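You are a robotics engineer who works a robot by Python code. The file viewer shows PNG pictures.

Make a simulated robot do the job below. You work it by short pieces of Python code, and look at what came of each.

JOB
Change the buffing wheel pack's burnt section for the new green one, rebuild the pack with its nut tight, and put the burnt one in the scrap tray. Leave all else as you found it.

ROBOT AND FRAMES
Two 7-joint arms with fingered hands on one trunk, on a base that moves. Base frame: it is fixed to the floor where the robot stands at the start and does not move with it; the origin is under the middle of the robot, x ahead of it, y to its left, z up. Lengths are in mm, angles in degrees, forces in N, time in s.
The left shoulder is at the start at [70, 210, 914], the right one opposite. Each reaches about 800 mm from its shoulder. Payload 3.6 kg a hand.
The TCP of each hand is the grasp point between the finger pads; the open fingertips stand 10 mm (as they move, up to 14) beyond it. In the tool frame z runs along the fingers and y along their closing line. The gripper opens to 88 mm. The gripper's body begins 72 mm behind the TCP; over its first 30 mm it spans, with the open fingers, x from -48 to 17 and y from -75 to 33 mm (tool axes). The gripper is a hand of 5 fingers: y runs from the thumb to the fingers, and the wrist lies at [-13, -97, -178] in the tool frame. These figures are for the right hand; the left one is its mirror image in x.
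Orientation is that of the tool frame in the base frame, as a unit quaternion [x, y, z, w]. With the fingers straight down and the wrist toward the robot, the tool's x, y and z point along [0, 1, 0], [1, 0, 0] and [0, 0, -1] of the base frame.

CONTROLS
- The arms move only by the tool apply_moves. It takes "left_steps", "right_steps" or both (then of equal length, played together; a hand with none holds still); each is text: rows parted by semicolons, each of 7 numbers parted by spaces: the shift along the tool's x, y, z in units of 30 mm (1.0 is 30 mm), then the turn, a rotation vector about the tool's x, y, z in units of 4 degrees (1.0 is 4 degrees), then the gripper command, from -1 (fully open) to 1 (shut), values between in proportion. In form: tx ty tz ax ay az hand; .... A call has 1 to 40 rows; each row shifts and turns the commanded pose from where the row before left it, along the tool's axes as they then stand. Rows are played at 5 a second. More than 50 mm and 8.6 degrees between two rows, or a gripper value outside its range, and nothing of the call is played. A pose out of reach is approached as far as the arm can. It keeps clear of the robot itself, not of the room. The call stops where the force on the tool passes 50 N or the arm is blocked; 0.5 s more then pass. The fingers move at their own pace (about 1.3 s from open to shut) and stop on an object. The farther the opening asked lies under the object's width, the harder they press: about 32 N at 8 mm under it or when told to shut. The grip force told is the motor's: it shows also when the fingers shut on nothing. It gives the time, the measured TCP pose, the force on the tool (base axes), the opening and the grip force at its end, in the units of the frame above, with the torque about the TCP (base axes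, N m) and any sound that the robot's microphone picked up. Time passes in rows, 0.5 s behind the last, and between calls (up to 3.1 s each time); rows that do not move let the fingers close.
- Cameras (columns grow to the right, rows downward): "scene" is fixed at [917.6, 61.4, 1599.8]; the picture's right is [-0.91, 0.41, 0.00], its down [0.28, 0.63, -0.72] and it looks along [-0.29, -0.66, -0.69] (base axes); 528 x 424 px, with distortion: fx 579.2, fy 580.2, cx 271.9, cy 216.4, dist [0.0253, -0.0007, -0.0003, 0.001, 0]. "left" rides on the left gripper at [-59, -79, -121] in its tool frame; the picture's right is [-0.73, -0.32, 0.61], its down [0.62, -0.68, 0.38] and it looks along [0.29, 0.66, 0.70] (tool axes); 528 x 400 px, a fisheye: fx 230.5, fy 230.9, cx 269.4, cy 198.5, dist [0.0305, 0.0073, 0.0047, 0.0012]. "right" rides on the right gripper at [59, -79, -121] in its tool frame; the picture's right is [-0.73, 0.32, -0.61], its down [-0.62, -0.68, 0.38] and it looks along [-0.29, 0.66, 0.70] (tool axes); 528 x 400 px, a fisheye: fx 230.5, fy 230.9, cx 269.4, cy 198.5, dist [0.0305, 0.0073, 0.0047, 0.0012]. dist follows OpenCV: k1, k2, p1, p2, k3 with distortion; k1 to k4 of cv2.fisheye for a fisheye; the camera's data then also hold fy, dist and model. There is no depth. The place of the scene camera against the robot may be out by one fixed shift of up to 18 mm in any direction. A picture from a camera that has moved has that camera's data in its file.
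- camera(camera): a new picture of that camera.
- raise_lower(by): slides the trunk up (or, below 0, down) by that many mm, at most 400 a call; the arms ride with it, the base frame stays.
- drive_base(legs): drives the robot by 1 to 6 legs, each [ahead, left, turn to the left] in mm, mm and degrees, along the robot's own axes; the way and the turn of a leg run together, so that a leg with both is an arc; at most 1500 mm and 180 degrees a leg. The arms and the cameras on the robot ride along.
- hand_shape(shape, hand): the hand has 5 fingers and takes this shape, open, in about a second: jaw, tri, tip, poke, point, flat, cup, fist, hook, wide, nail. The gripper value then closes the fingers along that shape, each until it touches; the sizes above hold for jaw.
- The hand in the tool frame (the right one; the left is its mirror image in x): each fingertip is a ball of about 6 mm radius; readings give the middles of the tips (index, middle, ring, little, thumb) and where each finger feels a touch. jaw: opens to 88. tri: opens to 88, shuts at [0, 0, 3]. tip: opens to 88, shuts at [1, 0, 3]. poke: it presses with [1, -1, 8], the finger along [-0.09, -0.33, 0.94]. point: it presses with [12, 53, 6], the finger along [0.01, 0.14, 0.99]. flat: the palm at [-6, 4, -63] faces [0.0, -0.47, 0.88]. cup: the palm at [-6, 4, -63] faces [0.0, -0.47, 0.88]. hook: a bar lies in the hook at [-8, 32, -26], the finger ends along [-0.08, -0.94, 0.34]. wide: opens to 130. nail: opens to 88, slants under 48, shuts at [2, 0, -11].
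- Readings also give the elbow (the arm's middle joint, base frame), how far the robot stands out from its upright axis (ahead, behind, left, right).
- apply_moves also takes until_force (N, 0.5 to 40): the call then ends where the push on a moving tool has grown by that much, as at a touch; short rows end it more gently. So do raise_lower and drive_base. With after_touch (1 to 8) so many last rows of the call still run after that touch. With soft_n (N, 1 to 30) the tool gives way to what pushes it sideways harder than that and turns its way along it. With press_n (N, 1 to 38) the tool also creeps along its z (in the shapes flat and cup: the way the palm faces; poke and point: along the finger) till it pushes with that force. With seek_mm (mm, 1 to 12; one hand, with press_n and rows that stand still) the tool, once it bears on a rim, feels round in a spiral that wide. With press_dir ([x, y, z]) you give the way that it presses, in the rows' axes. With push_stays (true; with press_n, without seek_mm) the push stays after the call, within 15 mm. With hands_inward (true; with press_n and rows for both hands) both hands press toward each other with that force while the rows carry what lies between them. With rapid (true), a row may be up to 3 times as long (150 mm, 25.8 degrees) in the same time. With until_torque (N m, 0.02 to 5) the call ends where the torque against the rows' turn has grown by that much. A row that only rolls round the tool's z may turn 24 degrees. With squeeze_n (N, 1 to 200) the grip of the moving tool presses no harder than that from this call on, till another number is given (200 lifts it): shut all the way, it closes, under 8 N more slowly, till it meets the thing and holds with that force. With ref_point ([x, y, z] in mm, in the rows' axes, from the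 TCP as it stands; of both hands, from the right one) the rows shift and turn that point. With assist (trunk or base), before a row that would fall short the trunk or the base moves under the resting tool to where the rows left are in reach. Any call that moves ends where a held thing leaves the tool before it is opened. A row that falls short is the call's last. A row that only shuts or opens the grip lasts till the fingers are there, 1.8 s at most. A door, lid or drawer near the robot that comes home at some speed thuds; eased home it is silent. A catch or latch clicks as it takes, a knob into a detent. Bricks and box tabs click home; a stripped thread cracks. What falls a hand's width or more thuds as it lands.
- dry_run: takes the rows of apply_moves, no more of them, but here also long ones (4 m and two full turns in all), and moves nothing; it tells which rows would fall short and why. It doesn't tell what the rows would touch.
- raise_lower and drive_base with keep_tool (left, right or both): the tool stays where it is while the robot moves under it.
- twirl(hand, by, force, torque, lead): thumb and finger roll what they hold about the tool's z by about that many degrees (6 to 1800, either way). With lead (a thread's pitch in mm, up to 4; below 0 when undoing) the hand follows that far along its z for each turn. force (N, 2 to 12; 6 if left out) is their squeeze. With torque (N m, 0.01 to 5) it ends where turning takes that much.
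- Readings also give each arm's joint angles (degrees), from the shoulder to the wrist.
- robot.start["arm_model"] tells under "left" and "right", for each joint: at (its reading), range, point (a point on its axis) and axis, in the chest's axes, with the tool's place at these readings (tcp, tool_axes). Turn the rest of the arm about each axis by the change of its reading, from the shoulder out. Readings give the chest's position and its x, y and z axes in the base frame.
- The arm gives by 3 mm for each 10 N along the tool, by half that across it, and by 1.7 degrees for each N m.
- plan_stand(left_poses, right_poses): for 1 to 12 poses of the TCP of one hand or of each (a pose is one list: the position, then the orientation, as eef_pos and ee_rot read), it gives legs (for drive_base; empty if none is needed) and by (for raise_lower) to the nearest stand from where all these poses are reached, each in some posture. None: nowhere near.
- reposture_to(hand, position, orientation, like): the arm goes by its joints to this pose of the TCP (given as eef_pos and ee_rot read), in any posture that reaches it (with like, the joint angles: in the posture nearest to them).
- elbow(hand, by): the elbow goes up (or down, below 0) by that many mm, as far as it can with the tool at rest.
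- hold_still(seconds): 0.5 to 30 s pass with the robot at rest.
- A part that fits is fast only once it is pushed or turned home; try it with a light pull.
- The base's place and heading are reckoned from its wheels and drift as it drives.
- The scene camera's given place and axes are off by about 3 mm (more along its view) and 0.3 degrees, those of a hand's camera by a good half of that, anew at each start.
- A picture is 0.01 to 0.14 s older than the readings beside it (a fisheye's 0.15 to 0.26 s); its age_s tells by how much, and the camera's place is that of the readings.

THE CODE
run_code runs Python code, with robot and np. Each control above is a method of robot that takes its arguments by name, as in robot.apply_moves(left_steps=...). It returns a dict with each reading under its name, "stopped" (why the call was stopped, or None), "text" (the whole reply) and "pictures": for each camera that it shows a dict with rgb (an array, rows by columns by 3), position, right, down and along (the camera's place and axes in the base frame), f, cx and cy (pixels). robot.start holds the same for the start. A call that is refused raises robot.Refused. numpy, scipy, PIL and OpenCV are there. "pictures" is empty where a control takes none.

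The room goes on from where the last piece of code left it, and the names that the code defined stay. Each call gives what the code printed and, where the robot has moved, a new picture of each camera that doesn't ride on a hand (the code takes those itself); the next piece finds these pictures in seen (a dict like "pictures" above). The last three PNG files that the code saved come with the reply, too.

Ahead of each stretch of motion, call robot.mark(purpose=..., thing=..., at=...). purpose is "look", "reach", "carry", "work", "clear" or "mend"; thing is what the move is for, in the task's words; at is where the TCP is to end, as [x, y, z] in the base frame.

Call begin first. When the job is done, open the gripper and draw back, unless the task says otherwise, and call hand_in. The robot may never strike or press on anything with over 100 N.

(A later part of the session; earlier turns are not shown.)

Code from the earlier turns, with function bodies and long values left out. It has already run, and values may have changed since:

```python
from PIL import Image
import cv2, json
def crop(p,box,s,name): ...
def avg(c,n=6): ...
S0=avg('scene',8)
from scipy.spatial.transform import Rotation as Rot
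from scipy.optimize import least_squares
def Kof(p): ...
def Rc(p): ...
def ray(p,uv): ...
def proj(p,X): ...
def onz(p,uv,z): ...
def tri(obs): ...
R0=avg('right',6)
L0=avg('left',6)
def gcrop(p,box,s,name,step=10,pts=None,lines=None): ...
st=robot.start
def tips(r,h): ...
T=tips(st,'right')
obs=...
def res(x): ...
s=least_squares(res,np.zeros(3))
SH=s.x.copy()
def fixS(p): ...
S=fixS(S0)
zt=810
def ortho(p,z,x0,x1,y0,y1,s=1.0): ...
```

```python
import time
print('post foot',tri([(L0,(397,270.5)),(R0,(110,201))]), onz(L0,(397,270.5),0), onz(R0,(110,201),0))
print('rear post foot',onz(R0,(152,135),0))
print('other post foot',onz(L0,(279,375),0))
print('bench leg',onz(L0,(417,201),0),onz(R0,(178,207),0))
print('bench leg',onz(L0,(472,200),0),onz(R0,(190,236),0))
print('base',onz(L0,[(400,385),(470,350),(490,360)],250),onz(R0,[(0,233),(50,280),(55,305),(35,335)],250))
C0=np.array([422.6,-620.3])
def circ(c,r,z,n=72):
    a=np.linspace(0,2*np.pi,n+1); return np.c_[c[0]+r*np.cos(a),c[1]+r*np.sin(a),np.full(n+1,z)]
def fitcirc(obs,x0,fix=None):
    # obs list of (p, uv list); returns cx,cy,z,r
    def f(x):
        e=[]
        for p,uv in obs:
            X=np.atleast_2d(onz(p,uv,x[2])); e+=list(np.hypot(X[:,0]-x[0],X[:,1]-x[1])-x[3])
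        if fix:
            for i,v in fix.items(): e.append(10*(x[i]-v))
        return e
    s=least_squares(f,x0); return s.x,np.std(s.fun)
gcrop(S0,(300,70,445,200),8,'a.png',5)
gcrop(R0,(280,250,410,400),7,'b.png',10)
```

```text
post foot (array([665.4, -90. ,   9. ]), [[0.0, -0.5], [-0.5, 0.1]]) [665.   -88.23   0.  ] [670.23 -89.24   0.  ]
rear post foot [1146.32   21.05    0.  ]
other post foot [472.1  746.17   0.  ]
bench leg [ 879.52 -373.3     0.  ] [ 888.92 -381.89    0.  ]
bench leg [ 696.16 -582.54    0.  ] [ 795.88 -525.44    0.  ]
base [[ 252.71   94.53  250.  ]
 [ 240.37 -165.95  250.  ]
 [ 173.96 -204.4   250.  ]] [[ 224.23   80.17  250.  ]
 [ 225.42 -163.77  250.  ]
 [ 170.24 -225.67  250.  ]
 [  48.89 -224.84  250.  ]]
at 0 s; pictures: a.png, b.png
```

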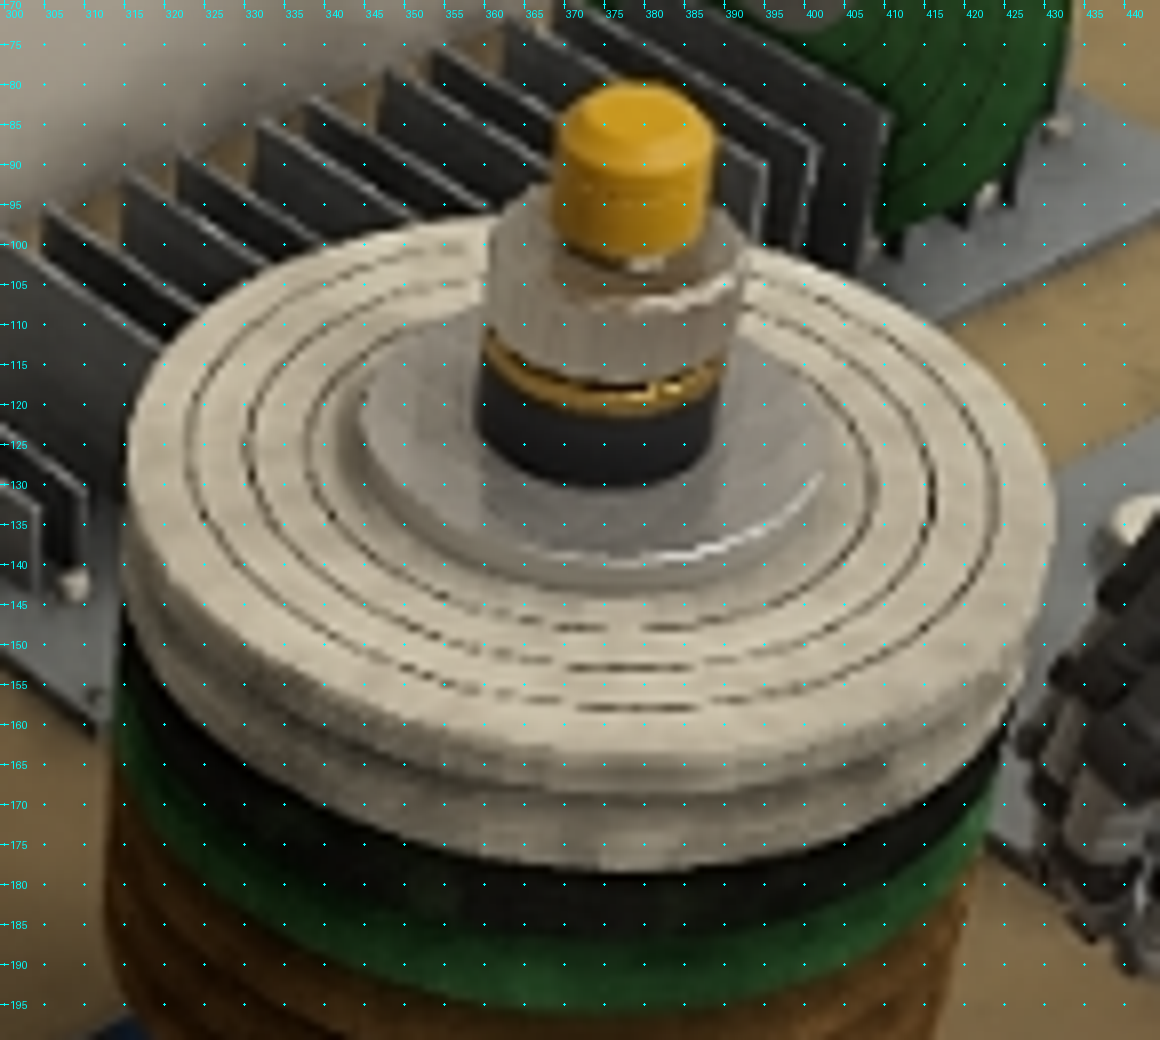

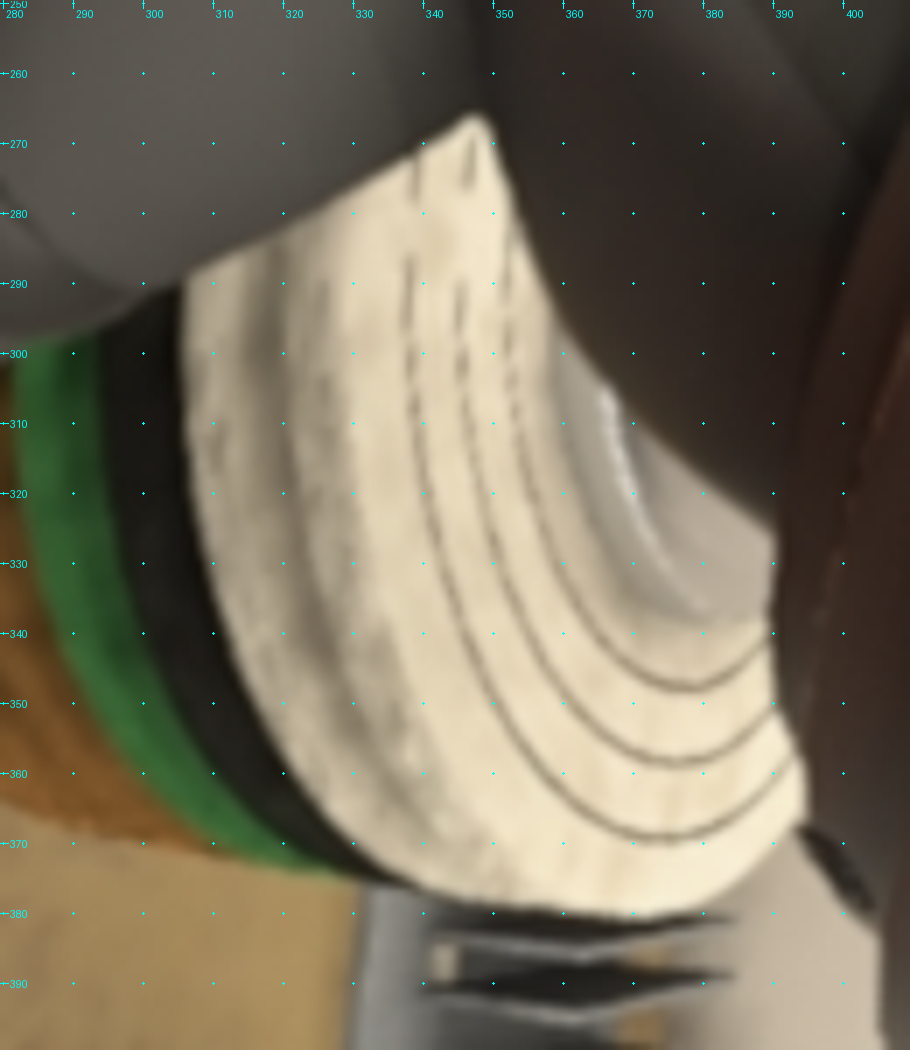

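```python
ringS=[(322.8,125),(325.5,116),(340,105.3),(352,101.3),(324,134),(333,144),(355,155),(378,157.8),(400,154.5),(415,146.5),(423,136),(423.6,128),(419,118),(408,109)]
ringR=[(338,290),(338.6,308),(341,326),(346,342),(353,355),(362,365),(374,369.3),(386,364.5),(392,358)]
x,sd=fitcirc([(S,ringS),(R0,ringR)],[422,-620,980,80]); print(x,sd)
C0=x[:2]; ztop=x[2]
def zr_on_axis(p,c,uvl,uvr=None):
    pass
def fit_zr(p,c,uv,z0,r0,rfix=None):
    def f(x):
        X=np.atleast_2d(onz(p,uv,x[0])); e=list(np.hypot(X[:,0]-c[0],X[:,1]-c[1])-x[1])
        if rfix: e.append(10*(x[1]-rfix))
        return e
    s=least_squares(f,[z0,r0]); return s.x.round(1),np.std(s.fun).round(2)
print('white top edge',fit_zr(S,C0,[(315.3,125),(325,108.5),(340,100),(355,96.5),(400,102.5),(418,112),(430,127),(431.3,134),(378,163)],980,100))
print('white1 bottom',fit_zr(S,C0,[(378,168.8),(360,167),(400,166.5)],970,100,None))
print('white2 bottom',fit_zr(S,C0,[(378,178.3),(350,174),(330,164),(400,175.5),(415,168)],950,100))
print('black bottom',fit_zr(S,C0,[(375,187.3),(350,183.5),(330,173.5),(400,184),(415,176)],930,100))
print('green bottom',fit_zr(S,C0,[(375,196.3),(350,193),(330,183),(400,192.5),(415,184)],910,100))
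print('flange top',fit_zr(S,C0,[(344.3,121),(352,132.5),(376,139.8),(392,136.5),(402,128.5)],990,50))
print('collar bottom',fit_zr(S,C0,[(359,122),(364,127.5),(375,130.3),(384,128),(388.5,123.5)],990,24))
print('washer bottom',fit_zr(S,C0,[(359.7,114),(365,119),(376,121.6),(385,119.5),(389,116)],1010,24))
print('nut top',fit_zr(S,C0,[(360.8,100),(363.5,95),(366,105),(377,108.3),(387,106.5),(392.7,101),(390,95)],1030,24))
print('cap bottom',fit_zr(S,C0,[(368.5,95.5),(372,100),(378,101.6),(384,100),(387,96.5)],1040,15))
print('cap top',fit_zr(S,C0,[(369,86),(372,81.5),(379,79.5),(386,82),(389,87),(379,92)],1060,15))
print(onz(S,(379,84.5),1065),onz(S,(379,84.5),1055))
```

```text
[ 423.11 -620.5  1003.51   86.55] 1.4044598377040518
white top edge (array([1001.8,   98.8]), np.float64(0.72))
white1 bottom (array([990.9,  99.8]), np.float64(0.11))
white2 bottom (array([968.3,  96.6]), np.float64(0.43))
black bottom (array([949.7,  98. ]), np.float64(0.51))
green bottom (array([931.1,  99.7]), np.float64(0.71))
flange top (array([1012.4,   49.6]), np.float64(0.57))
collar bottom (array([948.6,  83.5]), np.float64(11.48))
washer bottom (array([960.7,  92.9]), np.float64(10.05))
nut top (array([1058. ,   26.1]), np.float64(0.84))
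cap bottom (array([1023.6,   58.7]), np.float64(8.33))
cap top (array([1083.9,   17.5]), np.float64(1.34))
[ 402.18 -649.35 1065.  ] [ 392.26 -662.99 1055.  ]
at 0 s; pictures: none, as the robot has not moved
```

```python
print('collar bottom',fit_zr(S,C0,[(359,122),(364,127.5),(375,130.3),(384,128),(388.5,123.5)],1012,24))
print('washer bottom',fit_zr(S,C0,[(359.7,114),(365,119),(376,121.6),(385,119.5),(389,116)],1032,24))
print('nut bottom',fit_zr(S,C0,[(360.3,110),(366,114.8),(376,117.2),(385,115.5),(390,112)],1038,24))
print('cap bottom',fit_zr(S,C0,[(368.5,95.5),(372,100),(378,101.6),(384,100),(387,96.5)],1065,15))
L=[proj(S,circ(C0,r,z)) for r,z in [(100,1002),(100,991),(100,971),(100,952),(100,932),(100,912),(100,892),(100,872),(50,1012),(25,1012),(25,1032),(25,1058),(15.5,1062),(15.5,1085)]]
gcrop(S0,(300,70,445,230),7,'a.png',0,lines=L)
L=[proj(R0,circ(C0,r,z)) for r,z in [(100,1002),(100,991),(100,971),(100,952),(100,932),(100,912),(100,892),(100,872),(50,1012)]]
gcrop(R0,(230,250,410,400),6,'b.png',0,lines=L)
```

```text
collar bottom (array([1013.9,   25.2]), np.float64(0.42))
washer bottom (array([1031.,   25.]), np.float64(0.72))
nut bottom (array([1040.2,   25.6]), np.float64(0.62))
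cap bottom (array([1063.9,   15.2]), np.float64(0.63))
at 0 s; pictures: a.png, b.png
```

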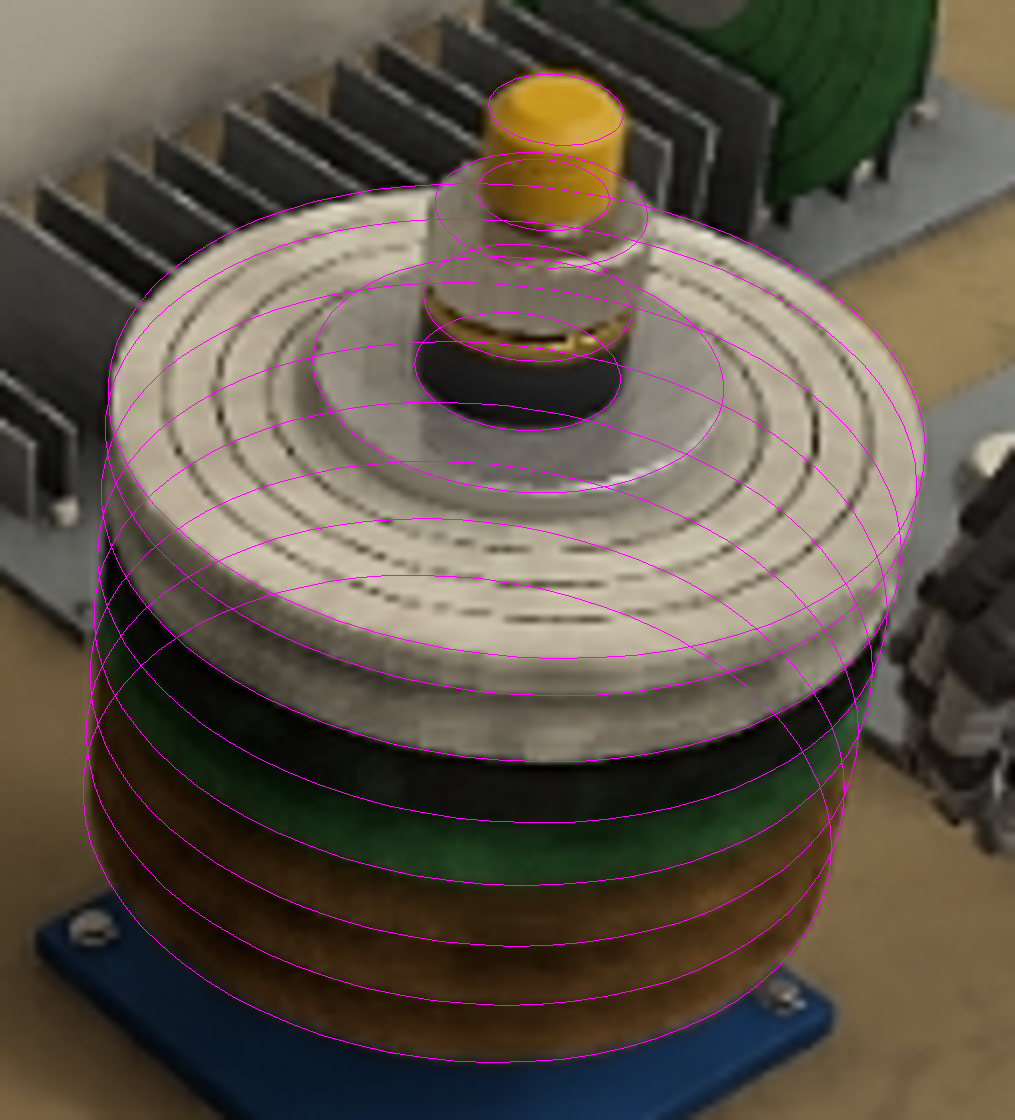

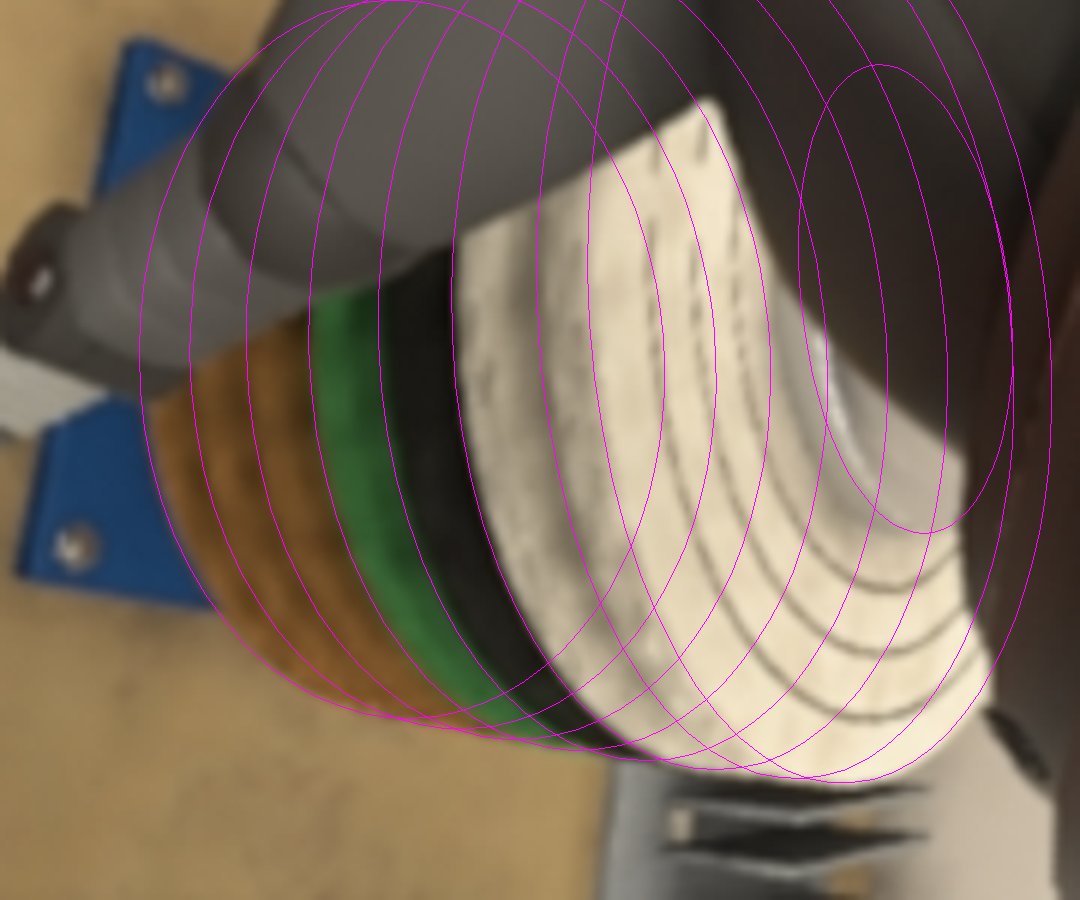

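```python
AM=robot.start['arm_model']
def fk(h,q,full=False):
    m=AM[h]; R=np.eye(3); t=np.zeros(3); pts=[]; axs=[]
    for i in range(7):
        a=np.array(m['axis'][i]);a=a/np.linalg.norm(a); p=np.array(m['point'][i])
        pts.append(R@p+t); axs.append(R@a)
        Ri=Rot.from_rotvec(a*np.radians(q[i]-m['at'][i])).as_matrix()
        t=R@(p-Ri@p)+t; R=R@Ri
    P=R@np.array(m['tcp'])+t; A=R@Rot.from_matrix(np.array(m['tool_axes']).T).as_matrix()
    return (P,A,np.array(pts),np.array(axs)) if full else (P,A)
def ik(h,P,A,q0=None,n=60,elb=None):
    rg=np.array(AM[h]['range']); mid=rg.mean(1); half=(rg[:,1]-rg[:,0])/2
    q=np.array(q0 if q0 is not None else ([20,35,0,90,90,-50,0] if h=='right' else [20,35,0,90,90,-50,0]),float)
    for it in range(n):
        p,a,pts,axs=fk(h,q,True)
        e=np.r_[(P-p)/200,Rot.from_matrix(A@a.T).as_rotvec()]
        J=np.vstack([np.cross(axs,p-pts).T/200,axs.T])
        Jp=J.T@np.linalg.inv(J@J.T+1e-3*np.eye(6))
        g=-((q-mid)/half)**5*0.3*(it<n-10)
        dq=Jp@e+(np.eye(7)-Jp@J)@g
        dq*=min(1,0.3/max(abs(dq).max(),1e-9))
        q=np.clip(q+np.degrees(dq),rg[:,0],rg[:,1])
    p,a,pts,axs=fk(h,q,True)
    err=np.linalg.norm(P-p)+np.degrees(Rot.from_matrix(A@a.T).magnitude())*3
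    return q,err,np.min(half-abs(q-mid)),pts
D=np.array([[0,1,0],[1,0,0],[0,0,-1.]]).T
def Rz(a): return Rot.from_euler('z',a,degrees=True).as_matrix()
def Rx(a): return Rot.from_euler('x',a,degrees=True).as_matrix()
def Ry(a): return Rot.from_euler('y',a,degrees=True).as_matrix()
for h in ['left','right']:
    print(h,fk(h,[0,0,0,0,0,0,0],True))
q,e,m,pts=ik('right',np.array([480,-200,-300.]),D,AM['right']['at']);print(q,e,m,pts[3])
q,e,m,pts=ik('left',np.array([480,200,-300.]),D,AM['left']['at']);print(q,e,m,pts[3])
```

```text
left (array([  40.08,  198.  , -798.48]), array([[ 0. ,  0.8, -0.6],
       [ 1. , -0. , -0. ],
       [-0. , -0.6, -0.8]]), array([[  68.2 ,  144.  ,    0.  ],
       [  68.22,  212.  ,   -0.14],
       [  68.33,  211.83,  -92.21],
       [  97.87,  211.43, -306.91],
       [  68.95,  211.27, -400.17],
       [  69.33,  210.9 , -598.13],
       [  69.54,  210.81, -653.15]]), array([[ 0., -1.,  0.],
       [ 1., -0.,  0.],
       [-0.,  0.,  1.],
       [-0., -1.,  0.],
       [-0.,  0.,  1.],
       [-0., -1.,  0.],
       [-0.,  0.,  1.]]))
right (array([  40.21, -197.27, -797.81]), array([[ 0. ,  0.8, -0.6],
       [ 1. , -0. , -0. ],
       [-0. , -0.6, -0.8]]), array([[  68.2 , -140.7 ,    0.5 ],
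       [  68.24, -208.6 ,    0.69],
       [  68.41, -208.68,  -91.34],
       [  97.97, -209.11, -306.06],
       [  69.1 , -209.21, -399.32],
       [  69.55, -209.5 , -597.4 ],
       [  69.62, -209.68, -652.36]]), array([[ 0., -1.,  0.],
       [-1.,  0., -0.],
       [ 0., -0., -1.],
       [-0., -1.,  0.],
       [ 0., -0., -1.],
       [-0., -1.,  0.],
       [ 0., -0., -1.]]))
[-63.81 138.75  30.57 122.71  32.94 -46.38 110.79] 4.654324819508015e-13 2.1939311295552955 [ 294.89 -399.65   85.03]
[ 71.96  59.15 -93.77 122.78  34.97 -66.87  76.79] 3.2072241954507087e-13 14.127953626061782 [241.05 460.4  -58.59]
at 0 s; pictures: none, as the robot has not moved
```

```python
def ikn(h,P,A,q0=None):
    # natural posture: least squares with preference for low elbow and mid-range wrist
    rg=np.array(AM[h]['range']); sg=1 if h=='left' else -1
    best=None
    for s0 in ([q0] if q0 is not None else [[40,40,-20,90,90,-50,30],[20,30,0,90,30,-60,0]]):
        q,e,m,pts=ik(h,P,A,s0,n=40)
        if best is None or (e>3,-m)<(best[1]>3,-best[2]): best=(q,e,m,pts)
    return best
key={'R arbor hi':('right',(0,0,1125),D),'R arbor lo':('right',(0,0,965),D),'R puck near':('right',(-110,-260,825),D),'R puck far':('right',(50,-450,825),D),
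'R rim hi':('right',(0,-100,1110),D),'L rim hi':('left',(0,100,1110),D),'R rim lo':('right',(0,-100,955),D),'L rim lo':('left',(0,100,955),D),
'R park':('right',(-20,-520,830),D),'L park':('left',(-20,-320,830),D),'L park hi':('left',(-20,-320,1110),D),'R tray':('right',(0,206,820),D),'L tray':('left',(0,406,820),D),'R tray hi':('right',(0,206,1110),D)}
for bx,by,ch in [(-490,-150,1300),(-490,-100,1300),(-490,-150,1400),(-520,-100,1300)]:
    print('stand',bx,by,ch)
    for k,(h,P,A) in key.items():
        q,e,m,pts=ikn(h,np.array(P,float)-[bx,by,ch],A)
        print('  %-12s'%k,q.round(),'err %.0f margin %.0f'%(e,m),'elbow',(pts[3]+[bx,by,ch]).round())
```

```text
stand -490 -150 1300
  R arbor hi   [ 112.   -9. -112.   87.   76.  -70.  101.] err 0 margin 11 elbow [-141. -284. 1404.]
  R arbor lo   [  79.   -8. -108.   78.   44.  -75.  101.] err 0 margin 6 elbow [-129. -288. 1236.]
  R puck near  [-14.  11. -25. 113. -14. -64.  31.] err 0 margin 17 elbow [-467. -406. 1000.]
  R puck far   [ 22.  43. -42.  82.  28. -44.  34.] err 0 margin 37 elbow [-311. -554. 1089.]
  R rim hi     [ 113.    8. -116.  106.   68.  -68.  105.] err 0 margin 13 elbow [-134. -377. 1408.]
  L rim hi     [ 85.  69. -87. 125.  56. -70.  62.] err 0 margin 11 elbow [-284.  338. 1289.]
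  R rim lo     [  79.   10. -108.   97.   38.  -75.  102.] err 0 margin 6 elbow [-123. -387. 1233.]
  L rim lo     [ 39.  61. -61. 115.  31. -63.  59.] err 0 margin 18 elbow [-302.  317. 1174.]
  R park       [  5.  55. -31.  92.  33. -38.  32.] err 0 margin 43 elbow [-379. -603. 1117.]
  L park       [ 38. -16. -76.  53.  -3. -69.  77.] err 0 margin 7 elbow [-240.  -51. 1079.]
  L park hi    [ 111.  -14. -112.   85.   75.  -71.  105.] err 0 margin 9 elbow [-145.  -36. 1394.]
  R tray       [ 45. -23. -73.   9.  -7. -58.  83.] err 450 margin 0 elbow [-225. -213. 1113.]
  L tray       [ 17.  49. -15.  49.  79. -38. -38.] err 0 margin 43 elbow [-334.  290. 1112.]
  R tray hi    [ 91. -23. -95.  41.  58. -81.  86.] err 264 margin 0 elbow [-151. -212. 1302.]
stand -490 -100 1300
  R arbor hi   [ 114.   -0. -114.   97.   73.  -68.  104.] err 0 margin 13 elbow [-138. -279. 1416.]
  R arbor lo   [  82.    1. -110.   89.   43.  -75.  104.] err 0 margin 6 elbow [-119. -285. 1249.]
  R puck near  [-15.  18. -20. 115.  -6. -61.  29.] err 0 margin 20 elbow [-474. -393. 1009.]
  R puck far   [ 21.  46. -38.  77.  36. -40.  25.] err 0 margin 41 elbow [-318. -517. 1098.]
  R rim hi     [ 112.   18. -116.  113.   64.  -69.  103.] err 0 margin 12 elbow [-140. -378. 1404.]
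  L rim hi     [  96.   60. -100.  126.   55.  -71.   73.] err 0 margin 10 elbow [-245.  364. 1314.]
  R rim lo     [  76.   20. -106.  104.   34.  -76.   98.] err 0 margin 5 elbow [-134. -388. 1223.]
  L rim lo     [ 48.  55. -72. 116.  28. -68.  67.] err 0 margin 13 elbow [-268.  347. 1173.]
  R park       [  4.  58. -28.  86.  45. -33.  20.] err 0 margin 48 elbow [-382. -561. 1128.]
  L park       [ 43. -23. -81.  32.   2. -62.  81.] err 102 margin 0 elbow [-234.  -35. 1104.]
  L park hi    [ 107.  -22. -110.   72.   75.  -74.   99.] err 0 margin 1 elbow [-157.  -29. 1369.]
  R tray       [ 45. -23. -74.  10.  -5. -55.  82.] err 369 margin 0 elbow [-225. -163. 1114.]
  L tray       [ 12.  53. -23.  63.  70. -33. -16.] err 0 margin 48 elbow [-356.  351. 1117.]
  R tray hi    [ 93. -23. -98.  43.  62. -80.  84.] err 200 margin 0 elbow [-151. -162. 1310.]
stand -490 -150 1400
  R arbor hi   [  94.   -9. -113.   84.   58.  -72.  105.] err 0 margin 9 elbow [-123. -283. 1412.]
  R arbor lo   [ 34. -13. -63.  63.  -9. -74.  66.] err 0 margin 7 elbow [-248. -263. 1165.]
  R puck near  [-10.  11. -29.  91. -19. -46.  41.] err 0 margin 34 elbow [-450. -405. 1097.]
  R puck far   [ 22.  29. -38.  55.  27. -28.  22.] err 0 margin 52 elbow [-297. -492. 1153.]
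  R rim hi     [  94.    8. -115.  102.   50.  -72.  107.] err 0 margin 9 elbow [-114. -378. 1411.]
  L rim hi     [ 54.  65. -70. 121.  39. -66.  62.] err 0 margin 15 elbow [-292.  329. 1317.]
  R rim lo     [ 18.  -4. -44.  83. -17. -72.  47.] err 0 margin 9 elbow [-307. -315. 1118.]
  L rim lo     [ 19.  48. -47. 101.  19. -54.  50.] err 0 margin 27 elbow [-330.  276. 1198.]
  R park       [  7.  40. -30.  69.  34. -26.  16.] err 0 margin 55 elbow [-365. -546. 1163.]
  L park       [ 32. -23. -64.  25. -21. -48.  81.] err 50 margin 0 elbow [-268.  -82. 1175.]
  L park hi    [  92.  -14. -113.   81.   57.  -74.  107.] err 0 margin 7 elbow [-130.  -36. 1397.]
  R tray       [ 38. -23. -63.   5. -24. -51.  86.] err 448 margin 0 elbow [-243. -215. 1195.]
  L tray       [ 23.  35.  -9.  26.  86. -33. -65.] err 60 margin 24 elbow [-294.  233. 1177.]
  R tray hi    [ 71. -23. -90.  24.  34. -75.  80.] err 390 margin 0 elbow [-166. -212. 1311.]
stand -520 -100 1300
  R arbor hi   [ 111.   -0. -113.   91.   72.  -68.   97.] err 0 margin 13 elbow [-161. -281. 1400.]
  R arbor lo   [  78.    1. -105.   82.   41.  -73.   96.] err 0 margin 8 elbow [-152. -286. 1232.]
  R puck near  [-10.  18. -21. 111.  -4. -62.  29.] err 0 margin 19 elbow [-474. -392. 1005.]
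  R puck far   [ 27.  42. -40.  69.  39. -39.  20.] err 0 margin 42 elbow [-321. -501. 1098.]
  R rim hi     [ 109.   18. -114.  106.   64.  -68.   97.] err 0 margin 13 elbow [-165. -379. 1388.]
  L rim hi     [ 95.  57. -99. 119.  56. -69.  69.] err 0 margin 12 elbow [-261.  354. 1313.]
  R rim lo     [  74.   20. -101.   97.   34.  -74.   92.] err 0 margin 7 elbow [-167. -386. 1212.]
  L rim lo     [ 51.  52. -72. 110.  30. -66.  64.] err 0 margin 15 elbow [-282.  336. 1173.]
  R park       [ 12.  54. -30.  79.  48. -35.  14.] err 0 margin 46 elbow [-388. -548. 1118.]
  L park       [ 46. -23. -78.  17.   3. -53.  78.] err 206 margin 0 elbow [-251.  -35. 1117.]
  L park hi    [ 103.  -22. -108.   65.   73.  -74.   93.] err 0 margin 1 elbow [-183.  -29. 1351.]
  R tray       [ 48. -23. -69.   4.  -5. -53.  80.] err 413 margin 0 elbow [-241. -164. 1128.]
  L tray       [ 20.  49. -24.  55.  70. -35. -22.] err 0 margin 46 elbow [-353.  335. 1111.]
  R tray hi    [ 91. -23. -96.  44.  59. -80.  83.] err 166 margin 0 elbow [-181. -162. 1304.]
at 0 s; pictures: none, as the robot has not moved
```

```python
TH=-77.4
RB=Rz(TH); OB=np.array([423.1,-620.5,0])
def b2w(p): return OB+RB@np.array(p,float)
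def w2b(p): return (np.array(p,float)-OB)@RB
def brief(r):
    out=[]
    print('t',r['time_s'],'stopped',r['stopped'],'| base',r.get('robot x, y, heading'),'chest z',r['chest position'][2])
    for h in ['left','right']:
        A=RB.T@Rot.from_quat(r[h+'_ee_rot']).as_matrix()
        print(' ',h,'P',w2b(r[h+'_eef_pos']).round(1),'rot',Rot.from_matrix(A@D.T).as_euler('ZYX',degrees=True).round(1),'F',(np.array(r[h+'_wrist_force'])@RB).round(1),'T',(np.array(r[h+'_torque'])@RB).round(2),'w',r[h+'_grip_width'],'gf',r[h+'_grip_force'],'elb',w2b(r[h+'_elbow']).round(),'q',np.round(r[h+'_joint angles']).astype(int))
    ex=[k for k in r if k not in robot.start]
    for k in ex: print('  ',k,':',r[k])
tgt=b2w([-470,-150,0]); print(tgt)
robot.mark(purpose='reach',thing='buffing wheel pack',at=[float(v) for v in b2w([-92,-575,1425]).round()])
r=robot.raise_lower(by=400); brief(r)
if r['stopped'] is None:
    d=Rz(TH).T@tgt
    r=robot.drive_base(legs=[[0,0,TH],[float(d[0]),float(d[1]),0]]); brief(r); print(r['text'])
    R1=avg('right',4); L1=avg('left',4)
    crop(R1,(0,0,528,400),2.2,'a.png'); crop(L1,(0,0,528,400),2.2,'b.png')
```

```text
[ 174.19 -194.54    0.  ]
t 5.3 stopped None | base [-0.1, 0.7, 0.1] chest z 1315.0
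  left P [-501.2  236.9 1429.6] rot [77.2  0.2 -0. ] F [ 0.6 -0.  -0.4] T [-0.04  0.01  0.02] w 87.8 gf 0.1 elb [-799.   36. 1536.] q [ 137   -3 -107   58  108  -81   58]
  right P [-199.5   -2.8 1425.2] rot [77.4  0.1  0.1] F [-0.3 -0.2  0. ] T [ 0.02 -0.    0.01] w 87.4 gf 0.1 elb [-232. -361. 1466.] q [ 28 120   4 102 119 -78  12]
t 11.1 stopped None | base [172.4, -192.6, -76.8] chest z 1314.3
  left P [  79.8 -215.9 1427.1] rot [0.8 0.2 0. ] F [0.3 0.3 0. ] T [ 0.01  0.05 -0.02] w 87.8 gf 0.1 elb [-189.   26. 1531.] q [ 137   -3 -107   58  108  -81   58]
  right P [ -82.8 -565.6 1425.9] rot [0.8 0.2 0. ] F [-0.4 -0.7  1.1] T [0.01 0.02 0.01] w 87.4 gf 0.0 elb [-439. -619. 1467.] q [ 28 121   4 102 119 -78  12]
time_s: 11.1
left_eef_pos: [229.8, -745.5, 1427.1]
left_ee_rot: [0.993, 0.117, 0.0, -0.002]
left_wrist_force: [0.4, -0.2, 0.0]
left_torque: [0.05, 0.0, -0.02]
left_grip_width: 87.8
left_grip_force: 0.1
left_shape: jaw
left_fingertips: [[-4.9, 49.2, 1.5], [9.1, 49.8, 2.4], [23.3, 50.0, -0.5], [36.4, 48.1, -15.6], [0.1, -49.3, 0.7]]
left_joint angles: [137.4, -2.9, -107.2, 58.3, 108.3, -80.8, 58.3]
left_elbow: [406.8, -430.3, 1530.9]
right_eef_pos: [-146.9, -663.1, 1425.9]
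right_ee_rot: [0.993, 0.117, 0.0, -0.002]
right_wrist_force: [-0.8, 0.2, 1.1]
right_torque: [0.02, -0.01, 0.01]
right_grip_width: 87.4
right_grip_force: 0.0
right_shape: jaw
right_fingertips: [[5.6, 49.3, 2.0], [-8.7, 49.7, 2.7], [-23.2, 49.9, 0.4], [-36.2, 48.0, -16.7], [0.5, -49.9, 1.2]]
right_joint angles: [27.6, 120.7, 4.2, 101.8, 118.8, -78.4, 12.5]
right_elbow: [-276.5, -327.5, 1467.1]
trunk travel left (down, up): [-850.0, 90.0]
robot x, y, heading: [172.4, -192.6, -76.8]
stands out: [611.0, 267.0, 267.0, 545.0]
chest position: [177.3, -199.9, 1314.3]
chest axes: [[0.2319, -0.9727, -0.0035], [0.9727, 0.2319, 0.001], [-0.0001, -0.0037, 1.0]]
at 11 s; pictures: scene, a.png, b.png
```

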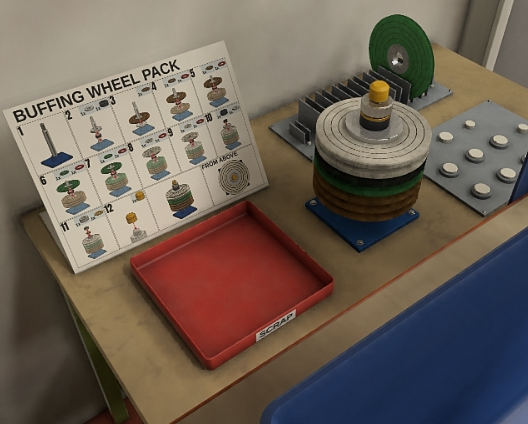

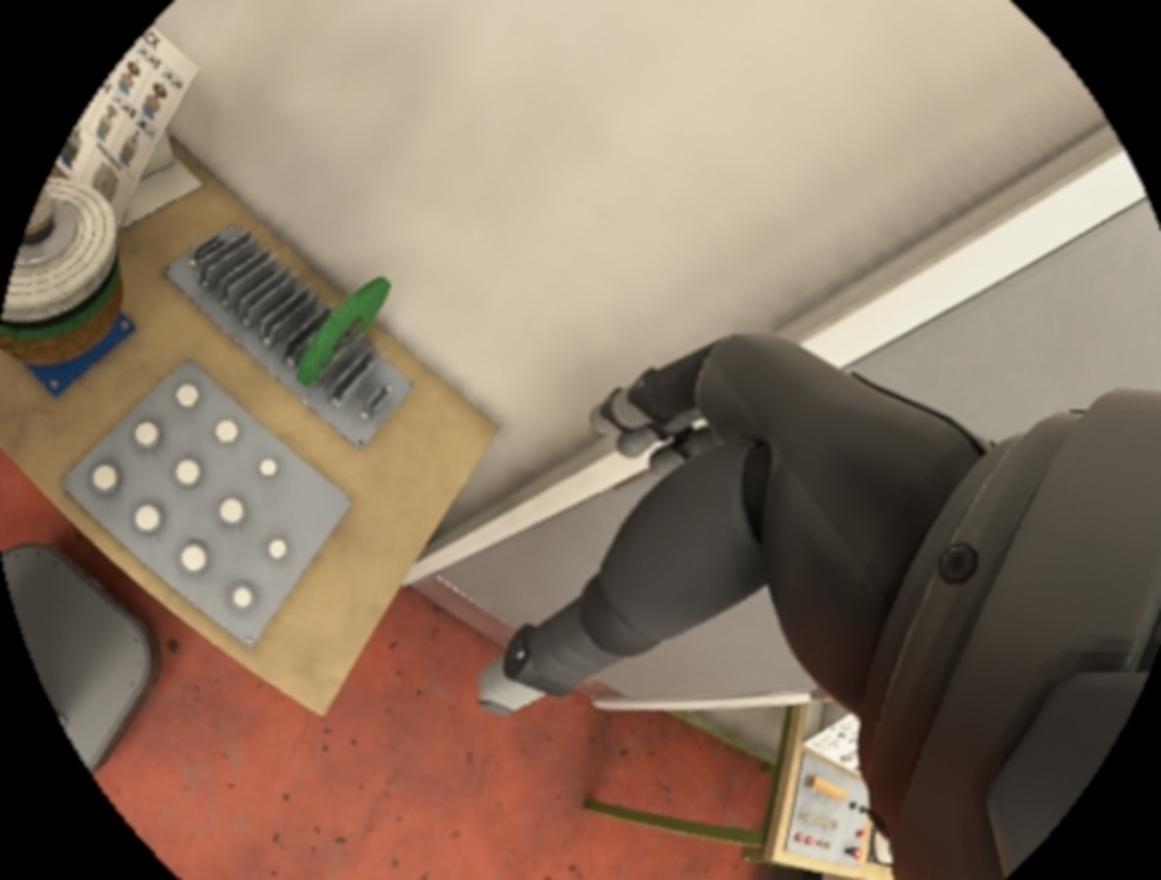

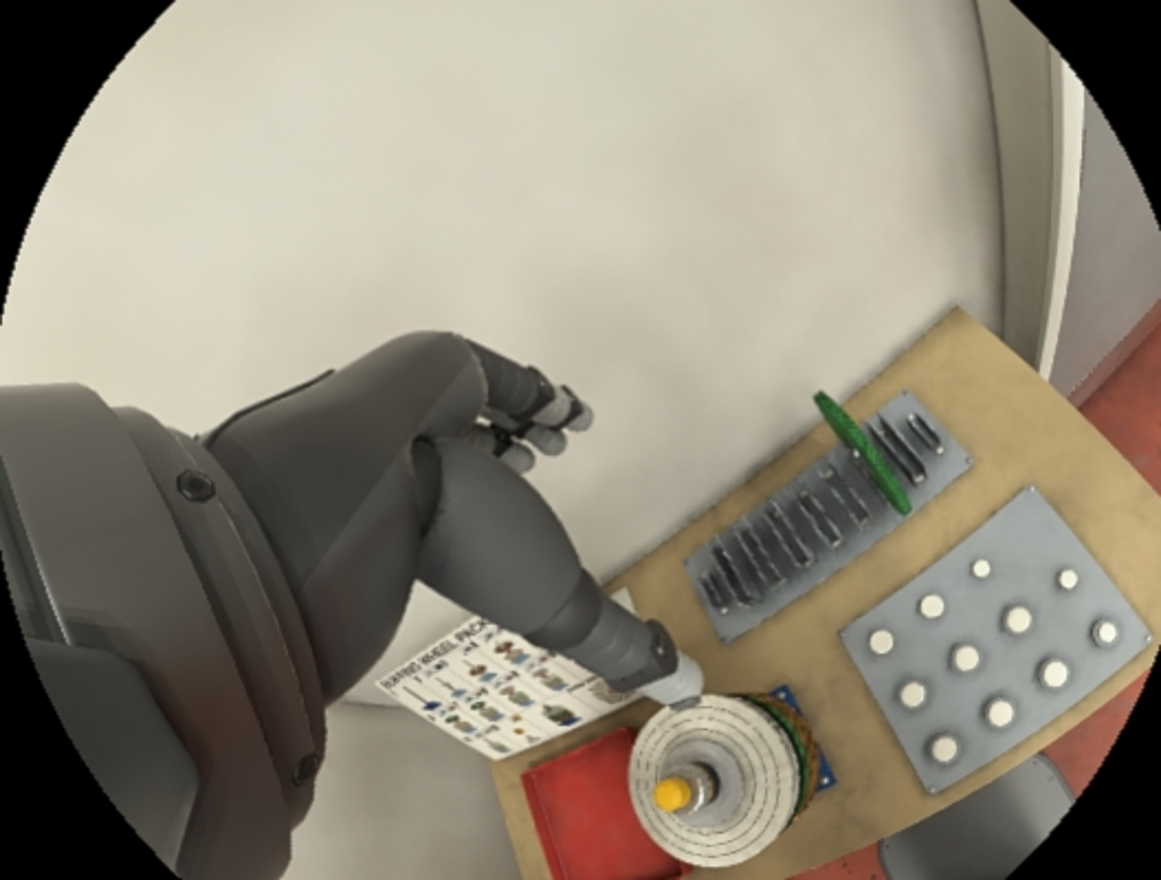

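```python
def toB(p):
    q=dict(p); q['position']=w2b(p['position'])
    for k in ['right','down','along']: q[k]=np.array(p[k])@RB
    return q
def orthoB(p,z,x0,x1,y0,y1,s=1.0,name=None,step=50,pts=None):
    # picture: up = +X, left = +Y
    from PIL import ImageDraw
    xs=np.arange(x1,x0,-1/s); ys=np.arange(y1,y0,-1/s); Y,X=np.meshgrid(ys,xs)
    uv=proj(p,np.c_[X.ravel(),Y.ravel(),np.full(X.size,z)]).astype(np.float32)
    im=Image.fromarray(cv2.remap(p['rgb'],uv[:,0].reshape(X.shape),uv[:,1].reshape(X.shape),cv2.INTER_CUBIC))
    d=ImageDraw.Draw(im)
    if step:
        for x in np.arange(np.ceil(x0/step)*step,x1,step):
            d.text((2,(x1-x)*s-5),str(int(x)),fill=(0,255,255))
            for y in np.arange(np.ceil(y0/step)*step,y1,step):
                u,v=(y1-y)*s,(x1-x)*s; d.line([(u-2,v),(u+2,v)],fill=(0,255,255)); d.line([(u,v-2),(u,v+2)],fill=(0,255,255))
        for y in np.arange(np.ceil(y0/step)*step,y1,step): d.text(((y1-y)*s-8,2),str(int(y)),fill=(0,255,255))
    if pts is not None:
        for L in pts: d.line([((y1-y)*s,(x1-x)*s) for x,y in np.array(L)[:,:2]],fill=(255,0,255))
    if name: im.save(name)
    return im
S1=toB(fixS(avg('scene',6))); L1b=toB(L1); R1b=toB(R1)
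def blobs(p,box,th):
    g=p['rgb'].astype(float)[...,0]; m=np.zeros(g.shape,np.uint8); m[box[1]:box[3],box[0]:box[2]]=g[box[1]:box[3],box[0]:box[2]]>th
    n,lab,stt,cen=cv2.connectedComponentsWithStats(m)
    return [(cen[i].round(2),stt[i,4]) for i in range(1,n) if 20<stt[i,4]<300]
print(blobs(L1,(380,215,528,365),190)); print(blobs(R1,(25,160,165,295),190)); print(blobs(S1,(430,100,528,215),160))
orthoB(L1b,804,-250,420,-750,150,1.4,'a.png'); orthoB(R1b,804,-250,420,-750,150,1.4,'b.png');orthoB(S1,804,-250,420,-750,150,1.4,'c.png')
```

```text
[(array([446.07, 258.05]), np.int32(44)), (array([485.76, 262.67]), np.int32(49)), (array([423.56, 275.03]), np.int32(77)), (array([463.1 , 281.25]), np.int32(88)), (array([503.41, 287.11]), np.int32(56)), (array([400.5 , 291.41]), np.int32(78)), (array([439.38, 298.81]), np.int32(86)), (array([511.21, 309.92]), np.int32(87)), (array([479.72, 306.08]), np.int32(95)), (array([414.92, 315.36]), np.int32(78)), (array([454.83, 324.  ]), np.int32(93)), (array([480.75, 332.98]), np.int32(52)), (array([429.48, 340.23]), np.int32(77))]
[(array([ 84.76, 179.35]), np.int32(54)), (array([102.64, 195.36]), np.int32(64)), (array([ 66.15, 196.65]), np.int32(60)), (array([121.5, 212. ]), np.int32(38)), (array([ 84.9, 214.1]), np.int32(71)), (array([ 47.  , 216.64]), np.int32(64)), (array([104.82, 231.65]), np.int32(77)), (array([ 66.5, 235. ]), np.int32(82)), (array([125.8 , 249.11]), np.int32(44)), (array([ 87.58, 253.3 ]), np.int32(88)), (array([163.15, 263.96]), np.int32(27)), (array([109.73, 271.29]), np.int32(49)), (array([ 95.44, 288.96]), np.int32(27))]
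[(array([470.07, 122.71]), np.int32(42)), (array([523.02, 126.17]), np.int32(42)), (array([445.76, 135.46]), np.int32(82)), (array([500.06, 139.01]), np.int32(90)), (array([475.82, 152.52]), np.int32(89)), (array([450.08, 166.98]), np.int32(99)), (array([507.93, 172.11]), np.int32(101)), (array([481.96, 187.81]), np.int32(103))]
at 11 s; pictures: a.png, b.png, c.png
```

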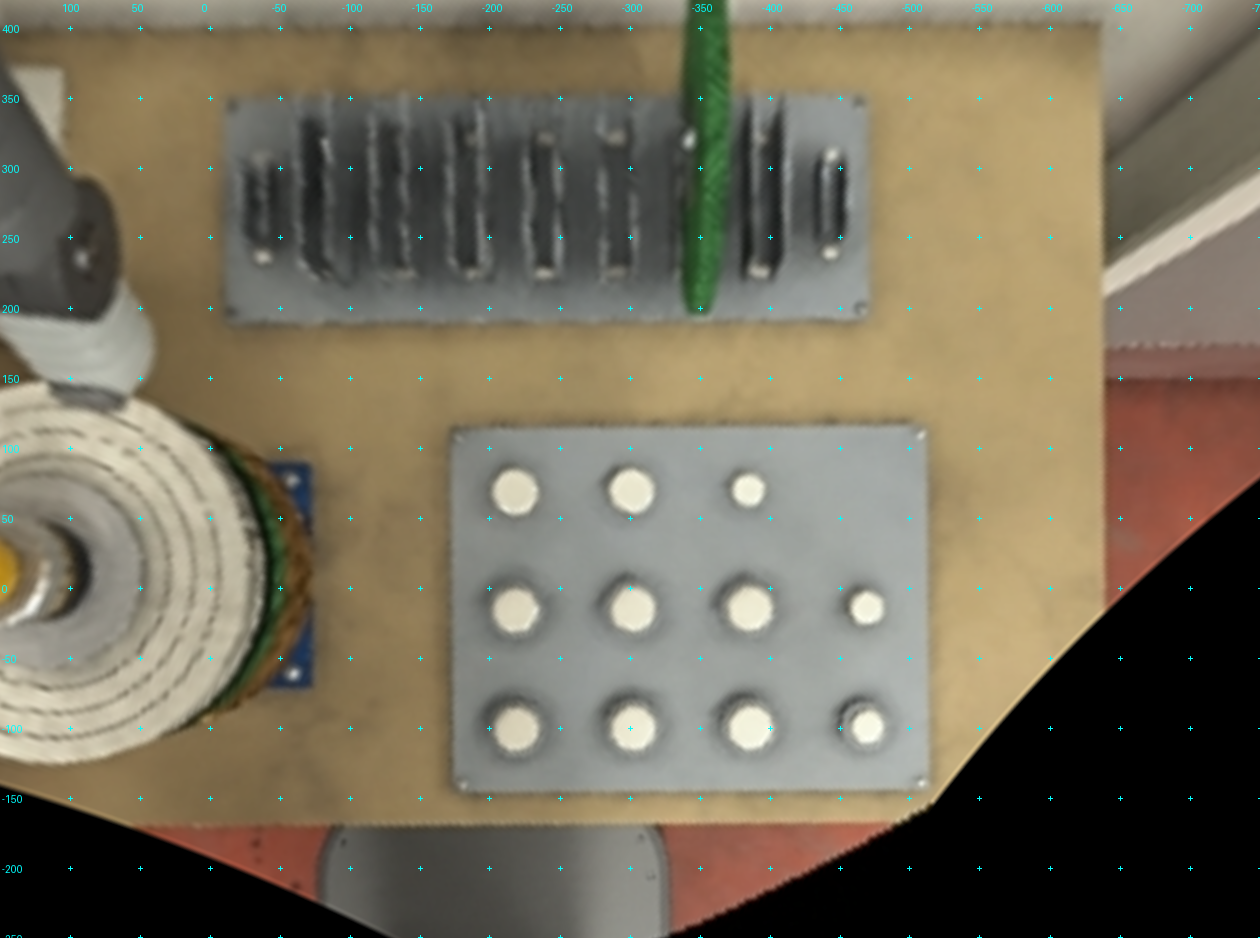

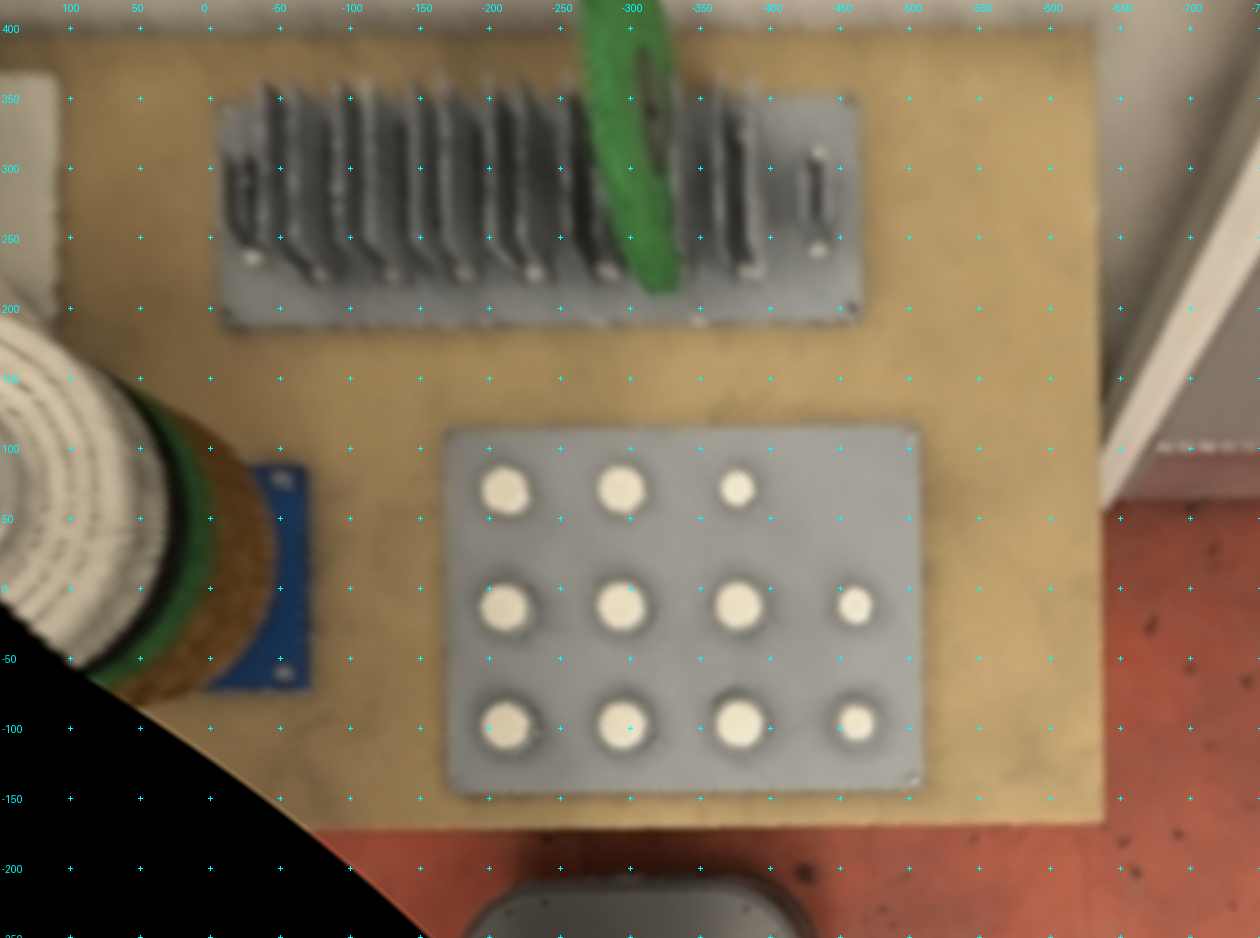

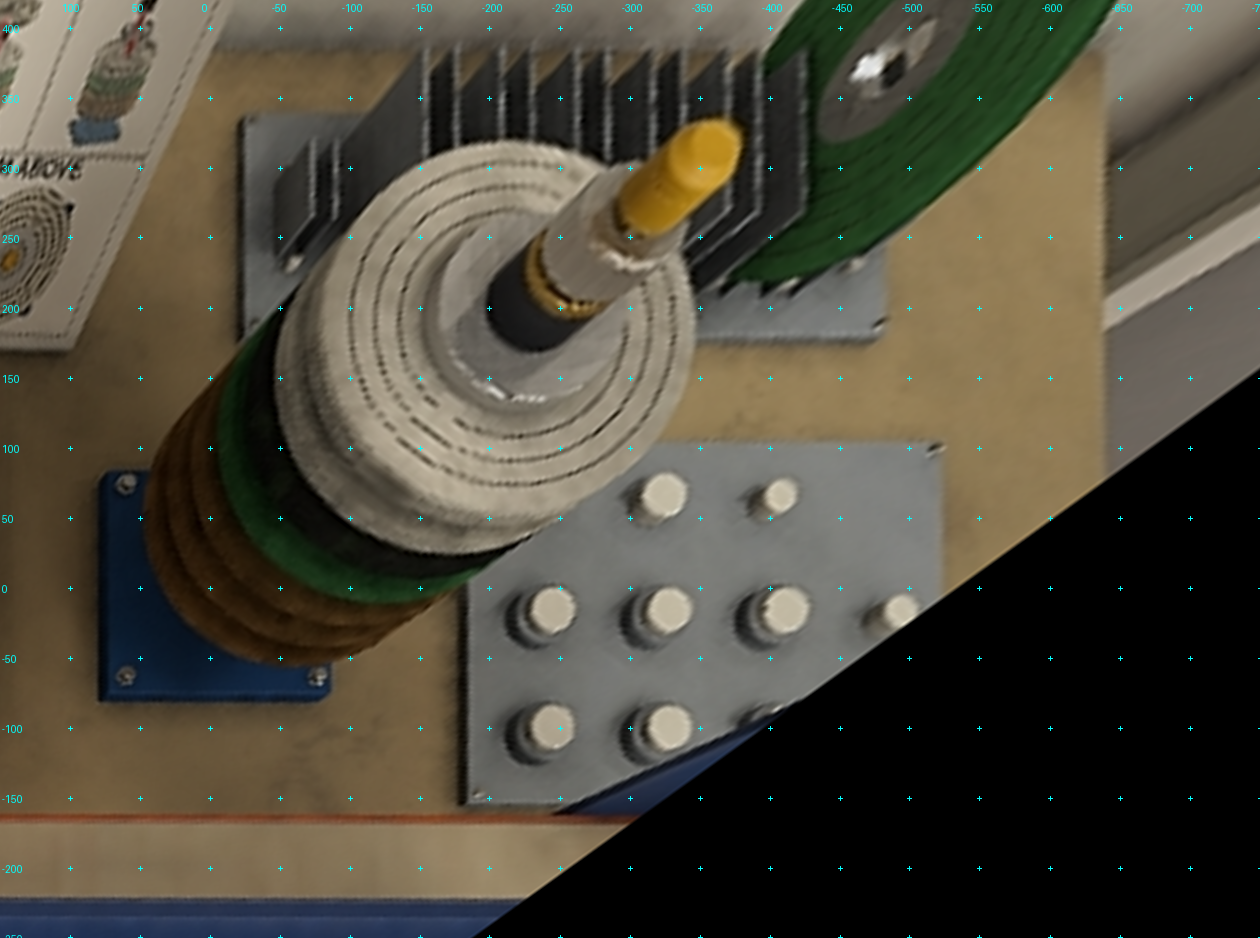

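```python
padL=[(429.48,340.23),(454.83,324.),(479.72,306.08),(503.41,287.11),(414.92,315.36),(439.38,298.81),(463.1,281.25),(485.76,262.67),(400.5,291.41),(423.56,275.03),(446.07,258.05)]
padR=[(47.,216.64),(66.5,235.),(87.58,253.3),(109.73,271.29),(66.15,196.65),(84.9,214.1),(104.82,231.65),(125.8,249.11),(84.76,179.35),(102.64,195.36),(121.5,212.)]
padS={0:(481.96,187.81),1:(507.93,172.11),4:(450.08,166.98),5:(475.82,152.52),6:(500.06,139.01),7:(523.02,126.17),9:(445.76,135.46),10:(470.07,122.71)}
PAD=[]
for i in range(11):
    X,e=tri([(L1b,padL[i]),(R1b,padR[i])]); PAD.append(X); print(i,X,e, onz(S1,padS[i],X[2]) if i in padS else '')
gcrop(L1,(270,290,400,400),9,'a.png'); gcrop(R1,(0,70,100,190),9,'b.png'); gcrop(L1,(350,160,460,260),9,'c.png')
```

```text
0 [ -99.5 -220.3  824.8] [[-0.1, 0.5], [0.4, -0.1]] [-111.39 -221.64  824.8 ]
1 [ -98.8 -301.   824.3] [[-0.0, 0.4], [0.4, -0.1]] [-111.24 -303.88  824.3 ]
2 [ -98.  -382.4  825. ] [[-0.0, 0.4], [0.3, -0.1]] 
3 [ -97.7 -463.9  824.6] [[0.0, 0.4], [0.4, -0.1]] 
4 [ -16.8 -219.3  824.8] [[-0.0, 0.5], [0.4, -0.1]] [ -29.59 -221.83  824.8 ]
5 [ -16.  -300.9  825.7] [[-0.0, 0.6], [0.5, -0.1]] [ -30.4  -302.07  825.7 ]
6 [ -15.6 -381.9  826. ] [[-0.0, 0.6], [0.5, -0.1]] [ -31.02 -382.05  826.  ]
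7 [ -15.3 -463.4  825.3] [[0.0, 0.7], [0.6, -0.2]] [ -30.83 -463.27  825.3 ]
8 [  65.8 -218.1  819. ] [[-0.0, 0.5], [0.5, -0.1]] 
9 [  66.5 -299.9  823.1] [[-0.0, 0.6], [0.5, -0.1]] [  51.15 -301.39  823.1 ]
10 [  66.6 -380.8  823.3] [[0.0, 0.6], [0.5, -0.1]] [  50.71 -382.49  823.3 ]
at 11 s; pictures: a.png, b.png, c.png
```

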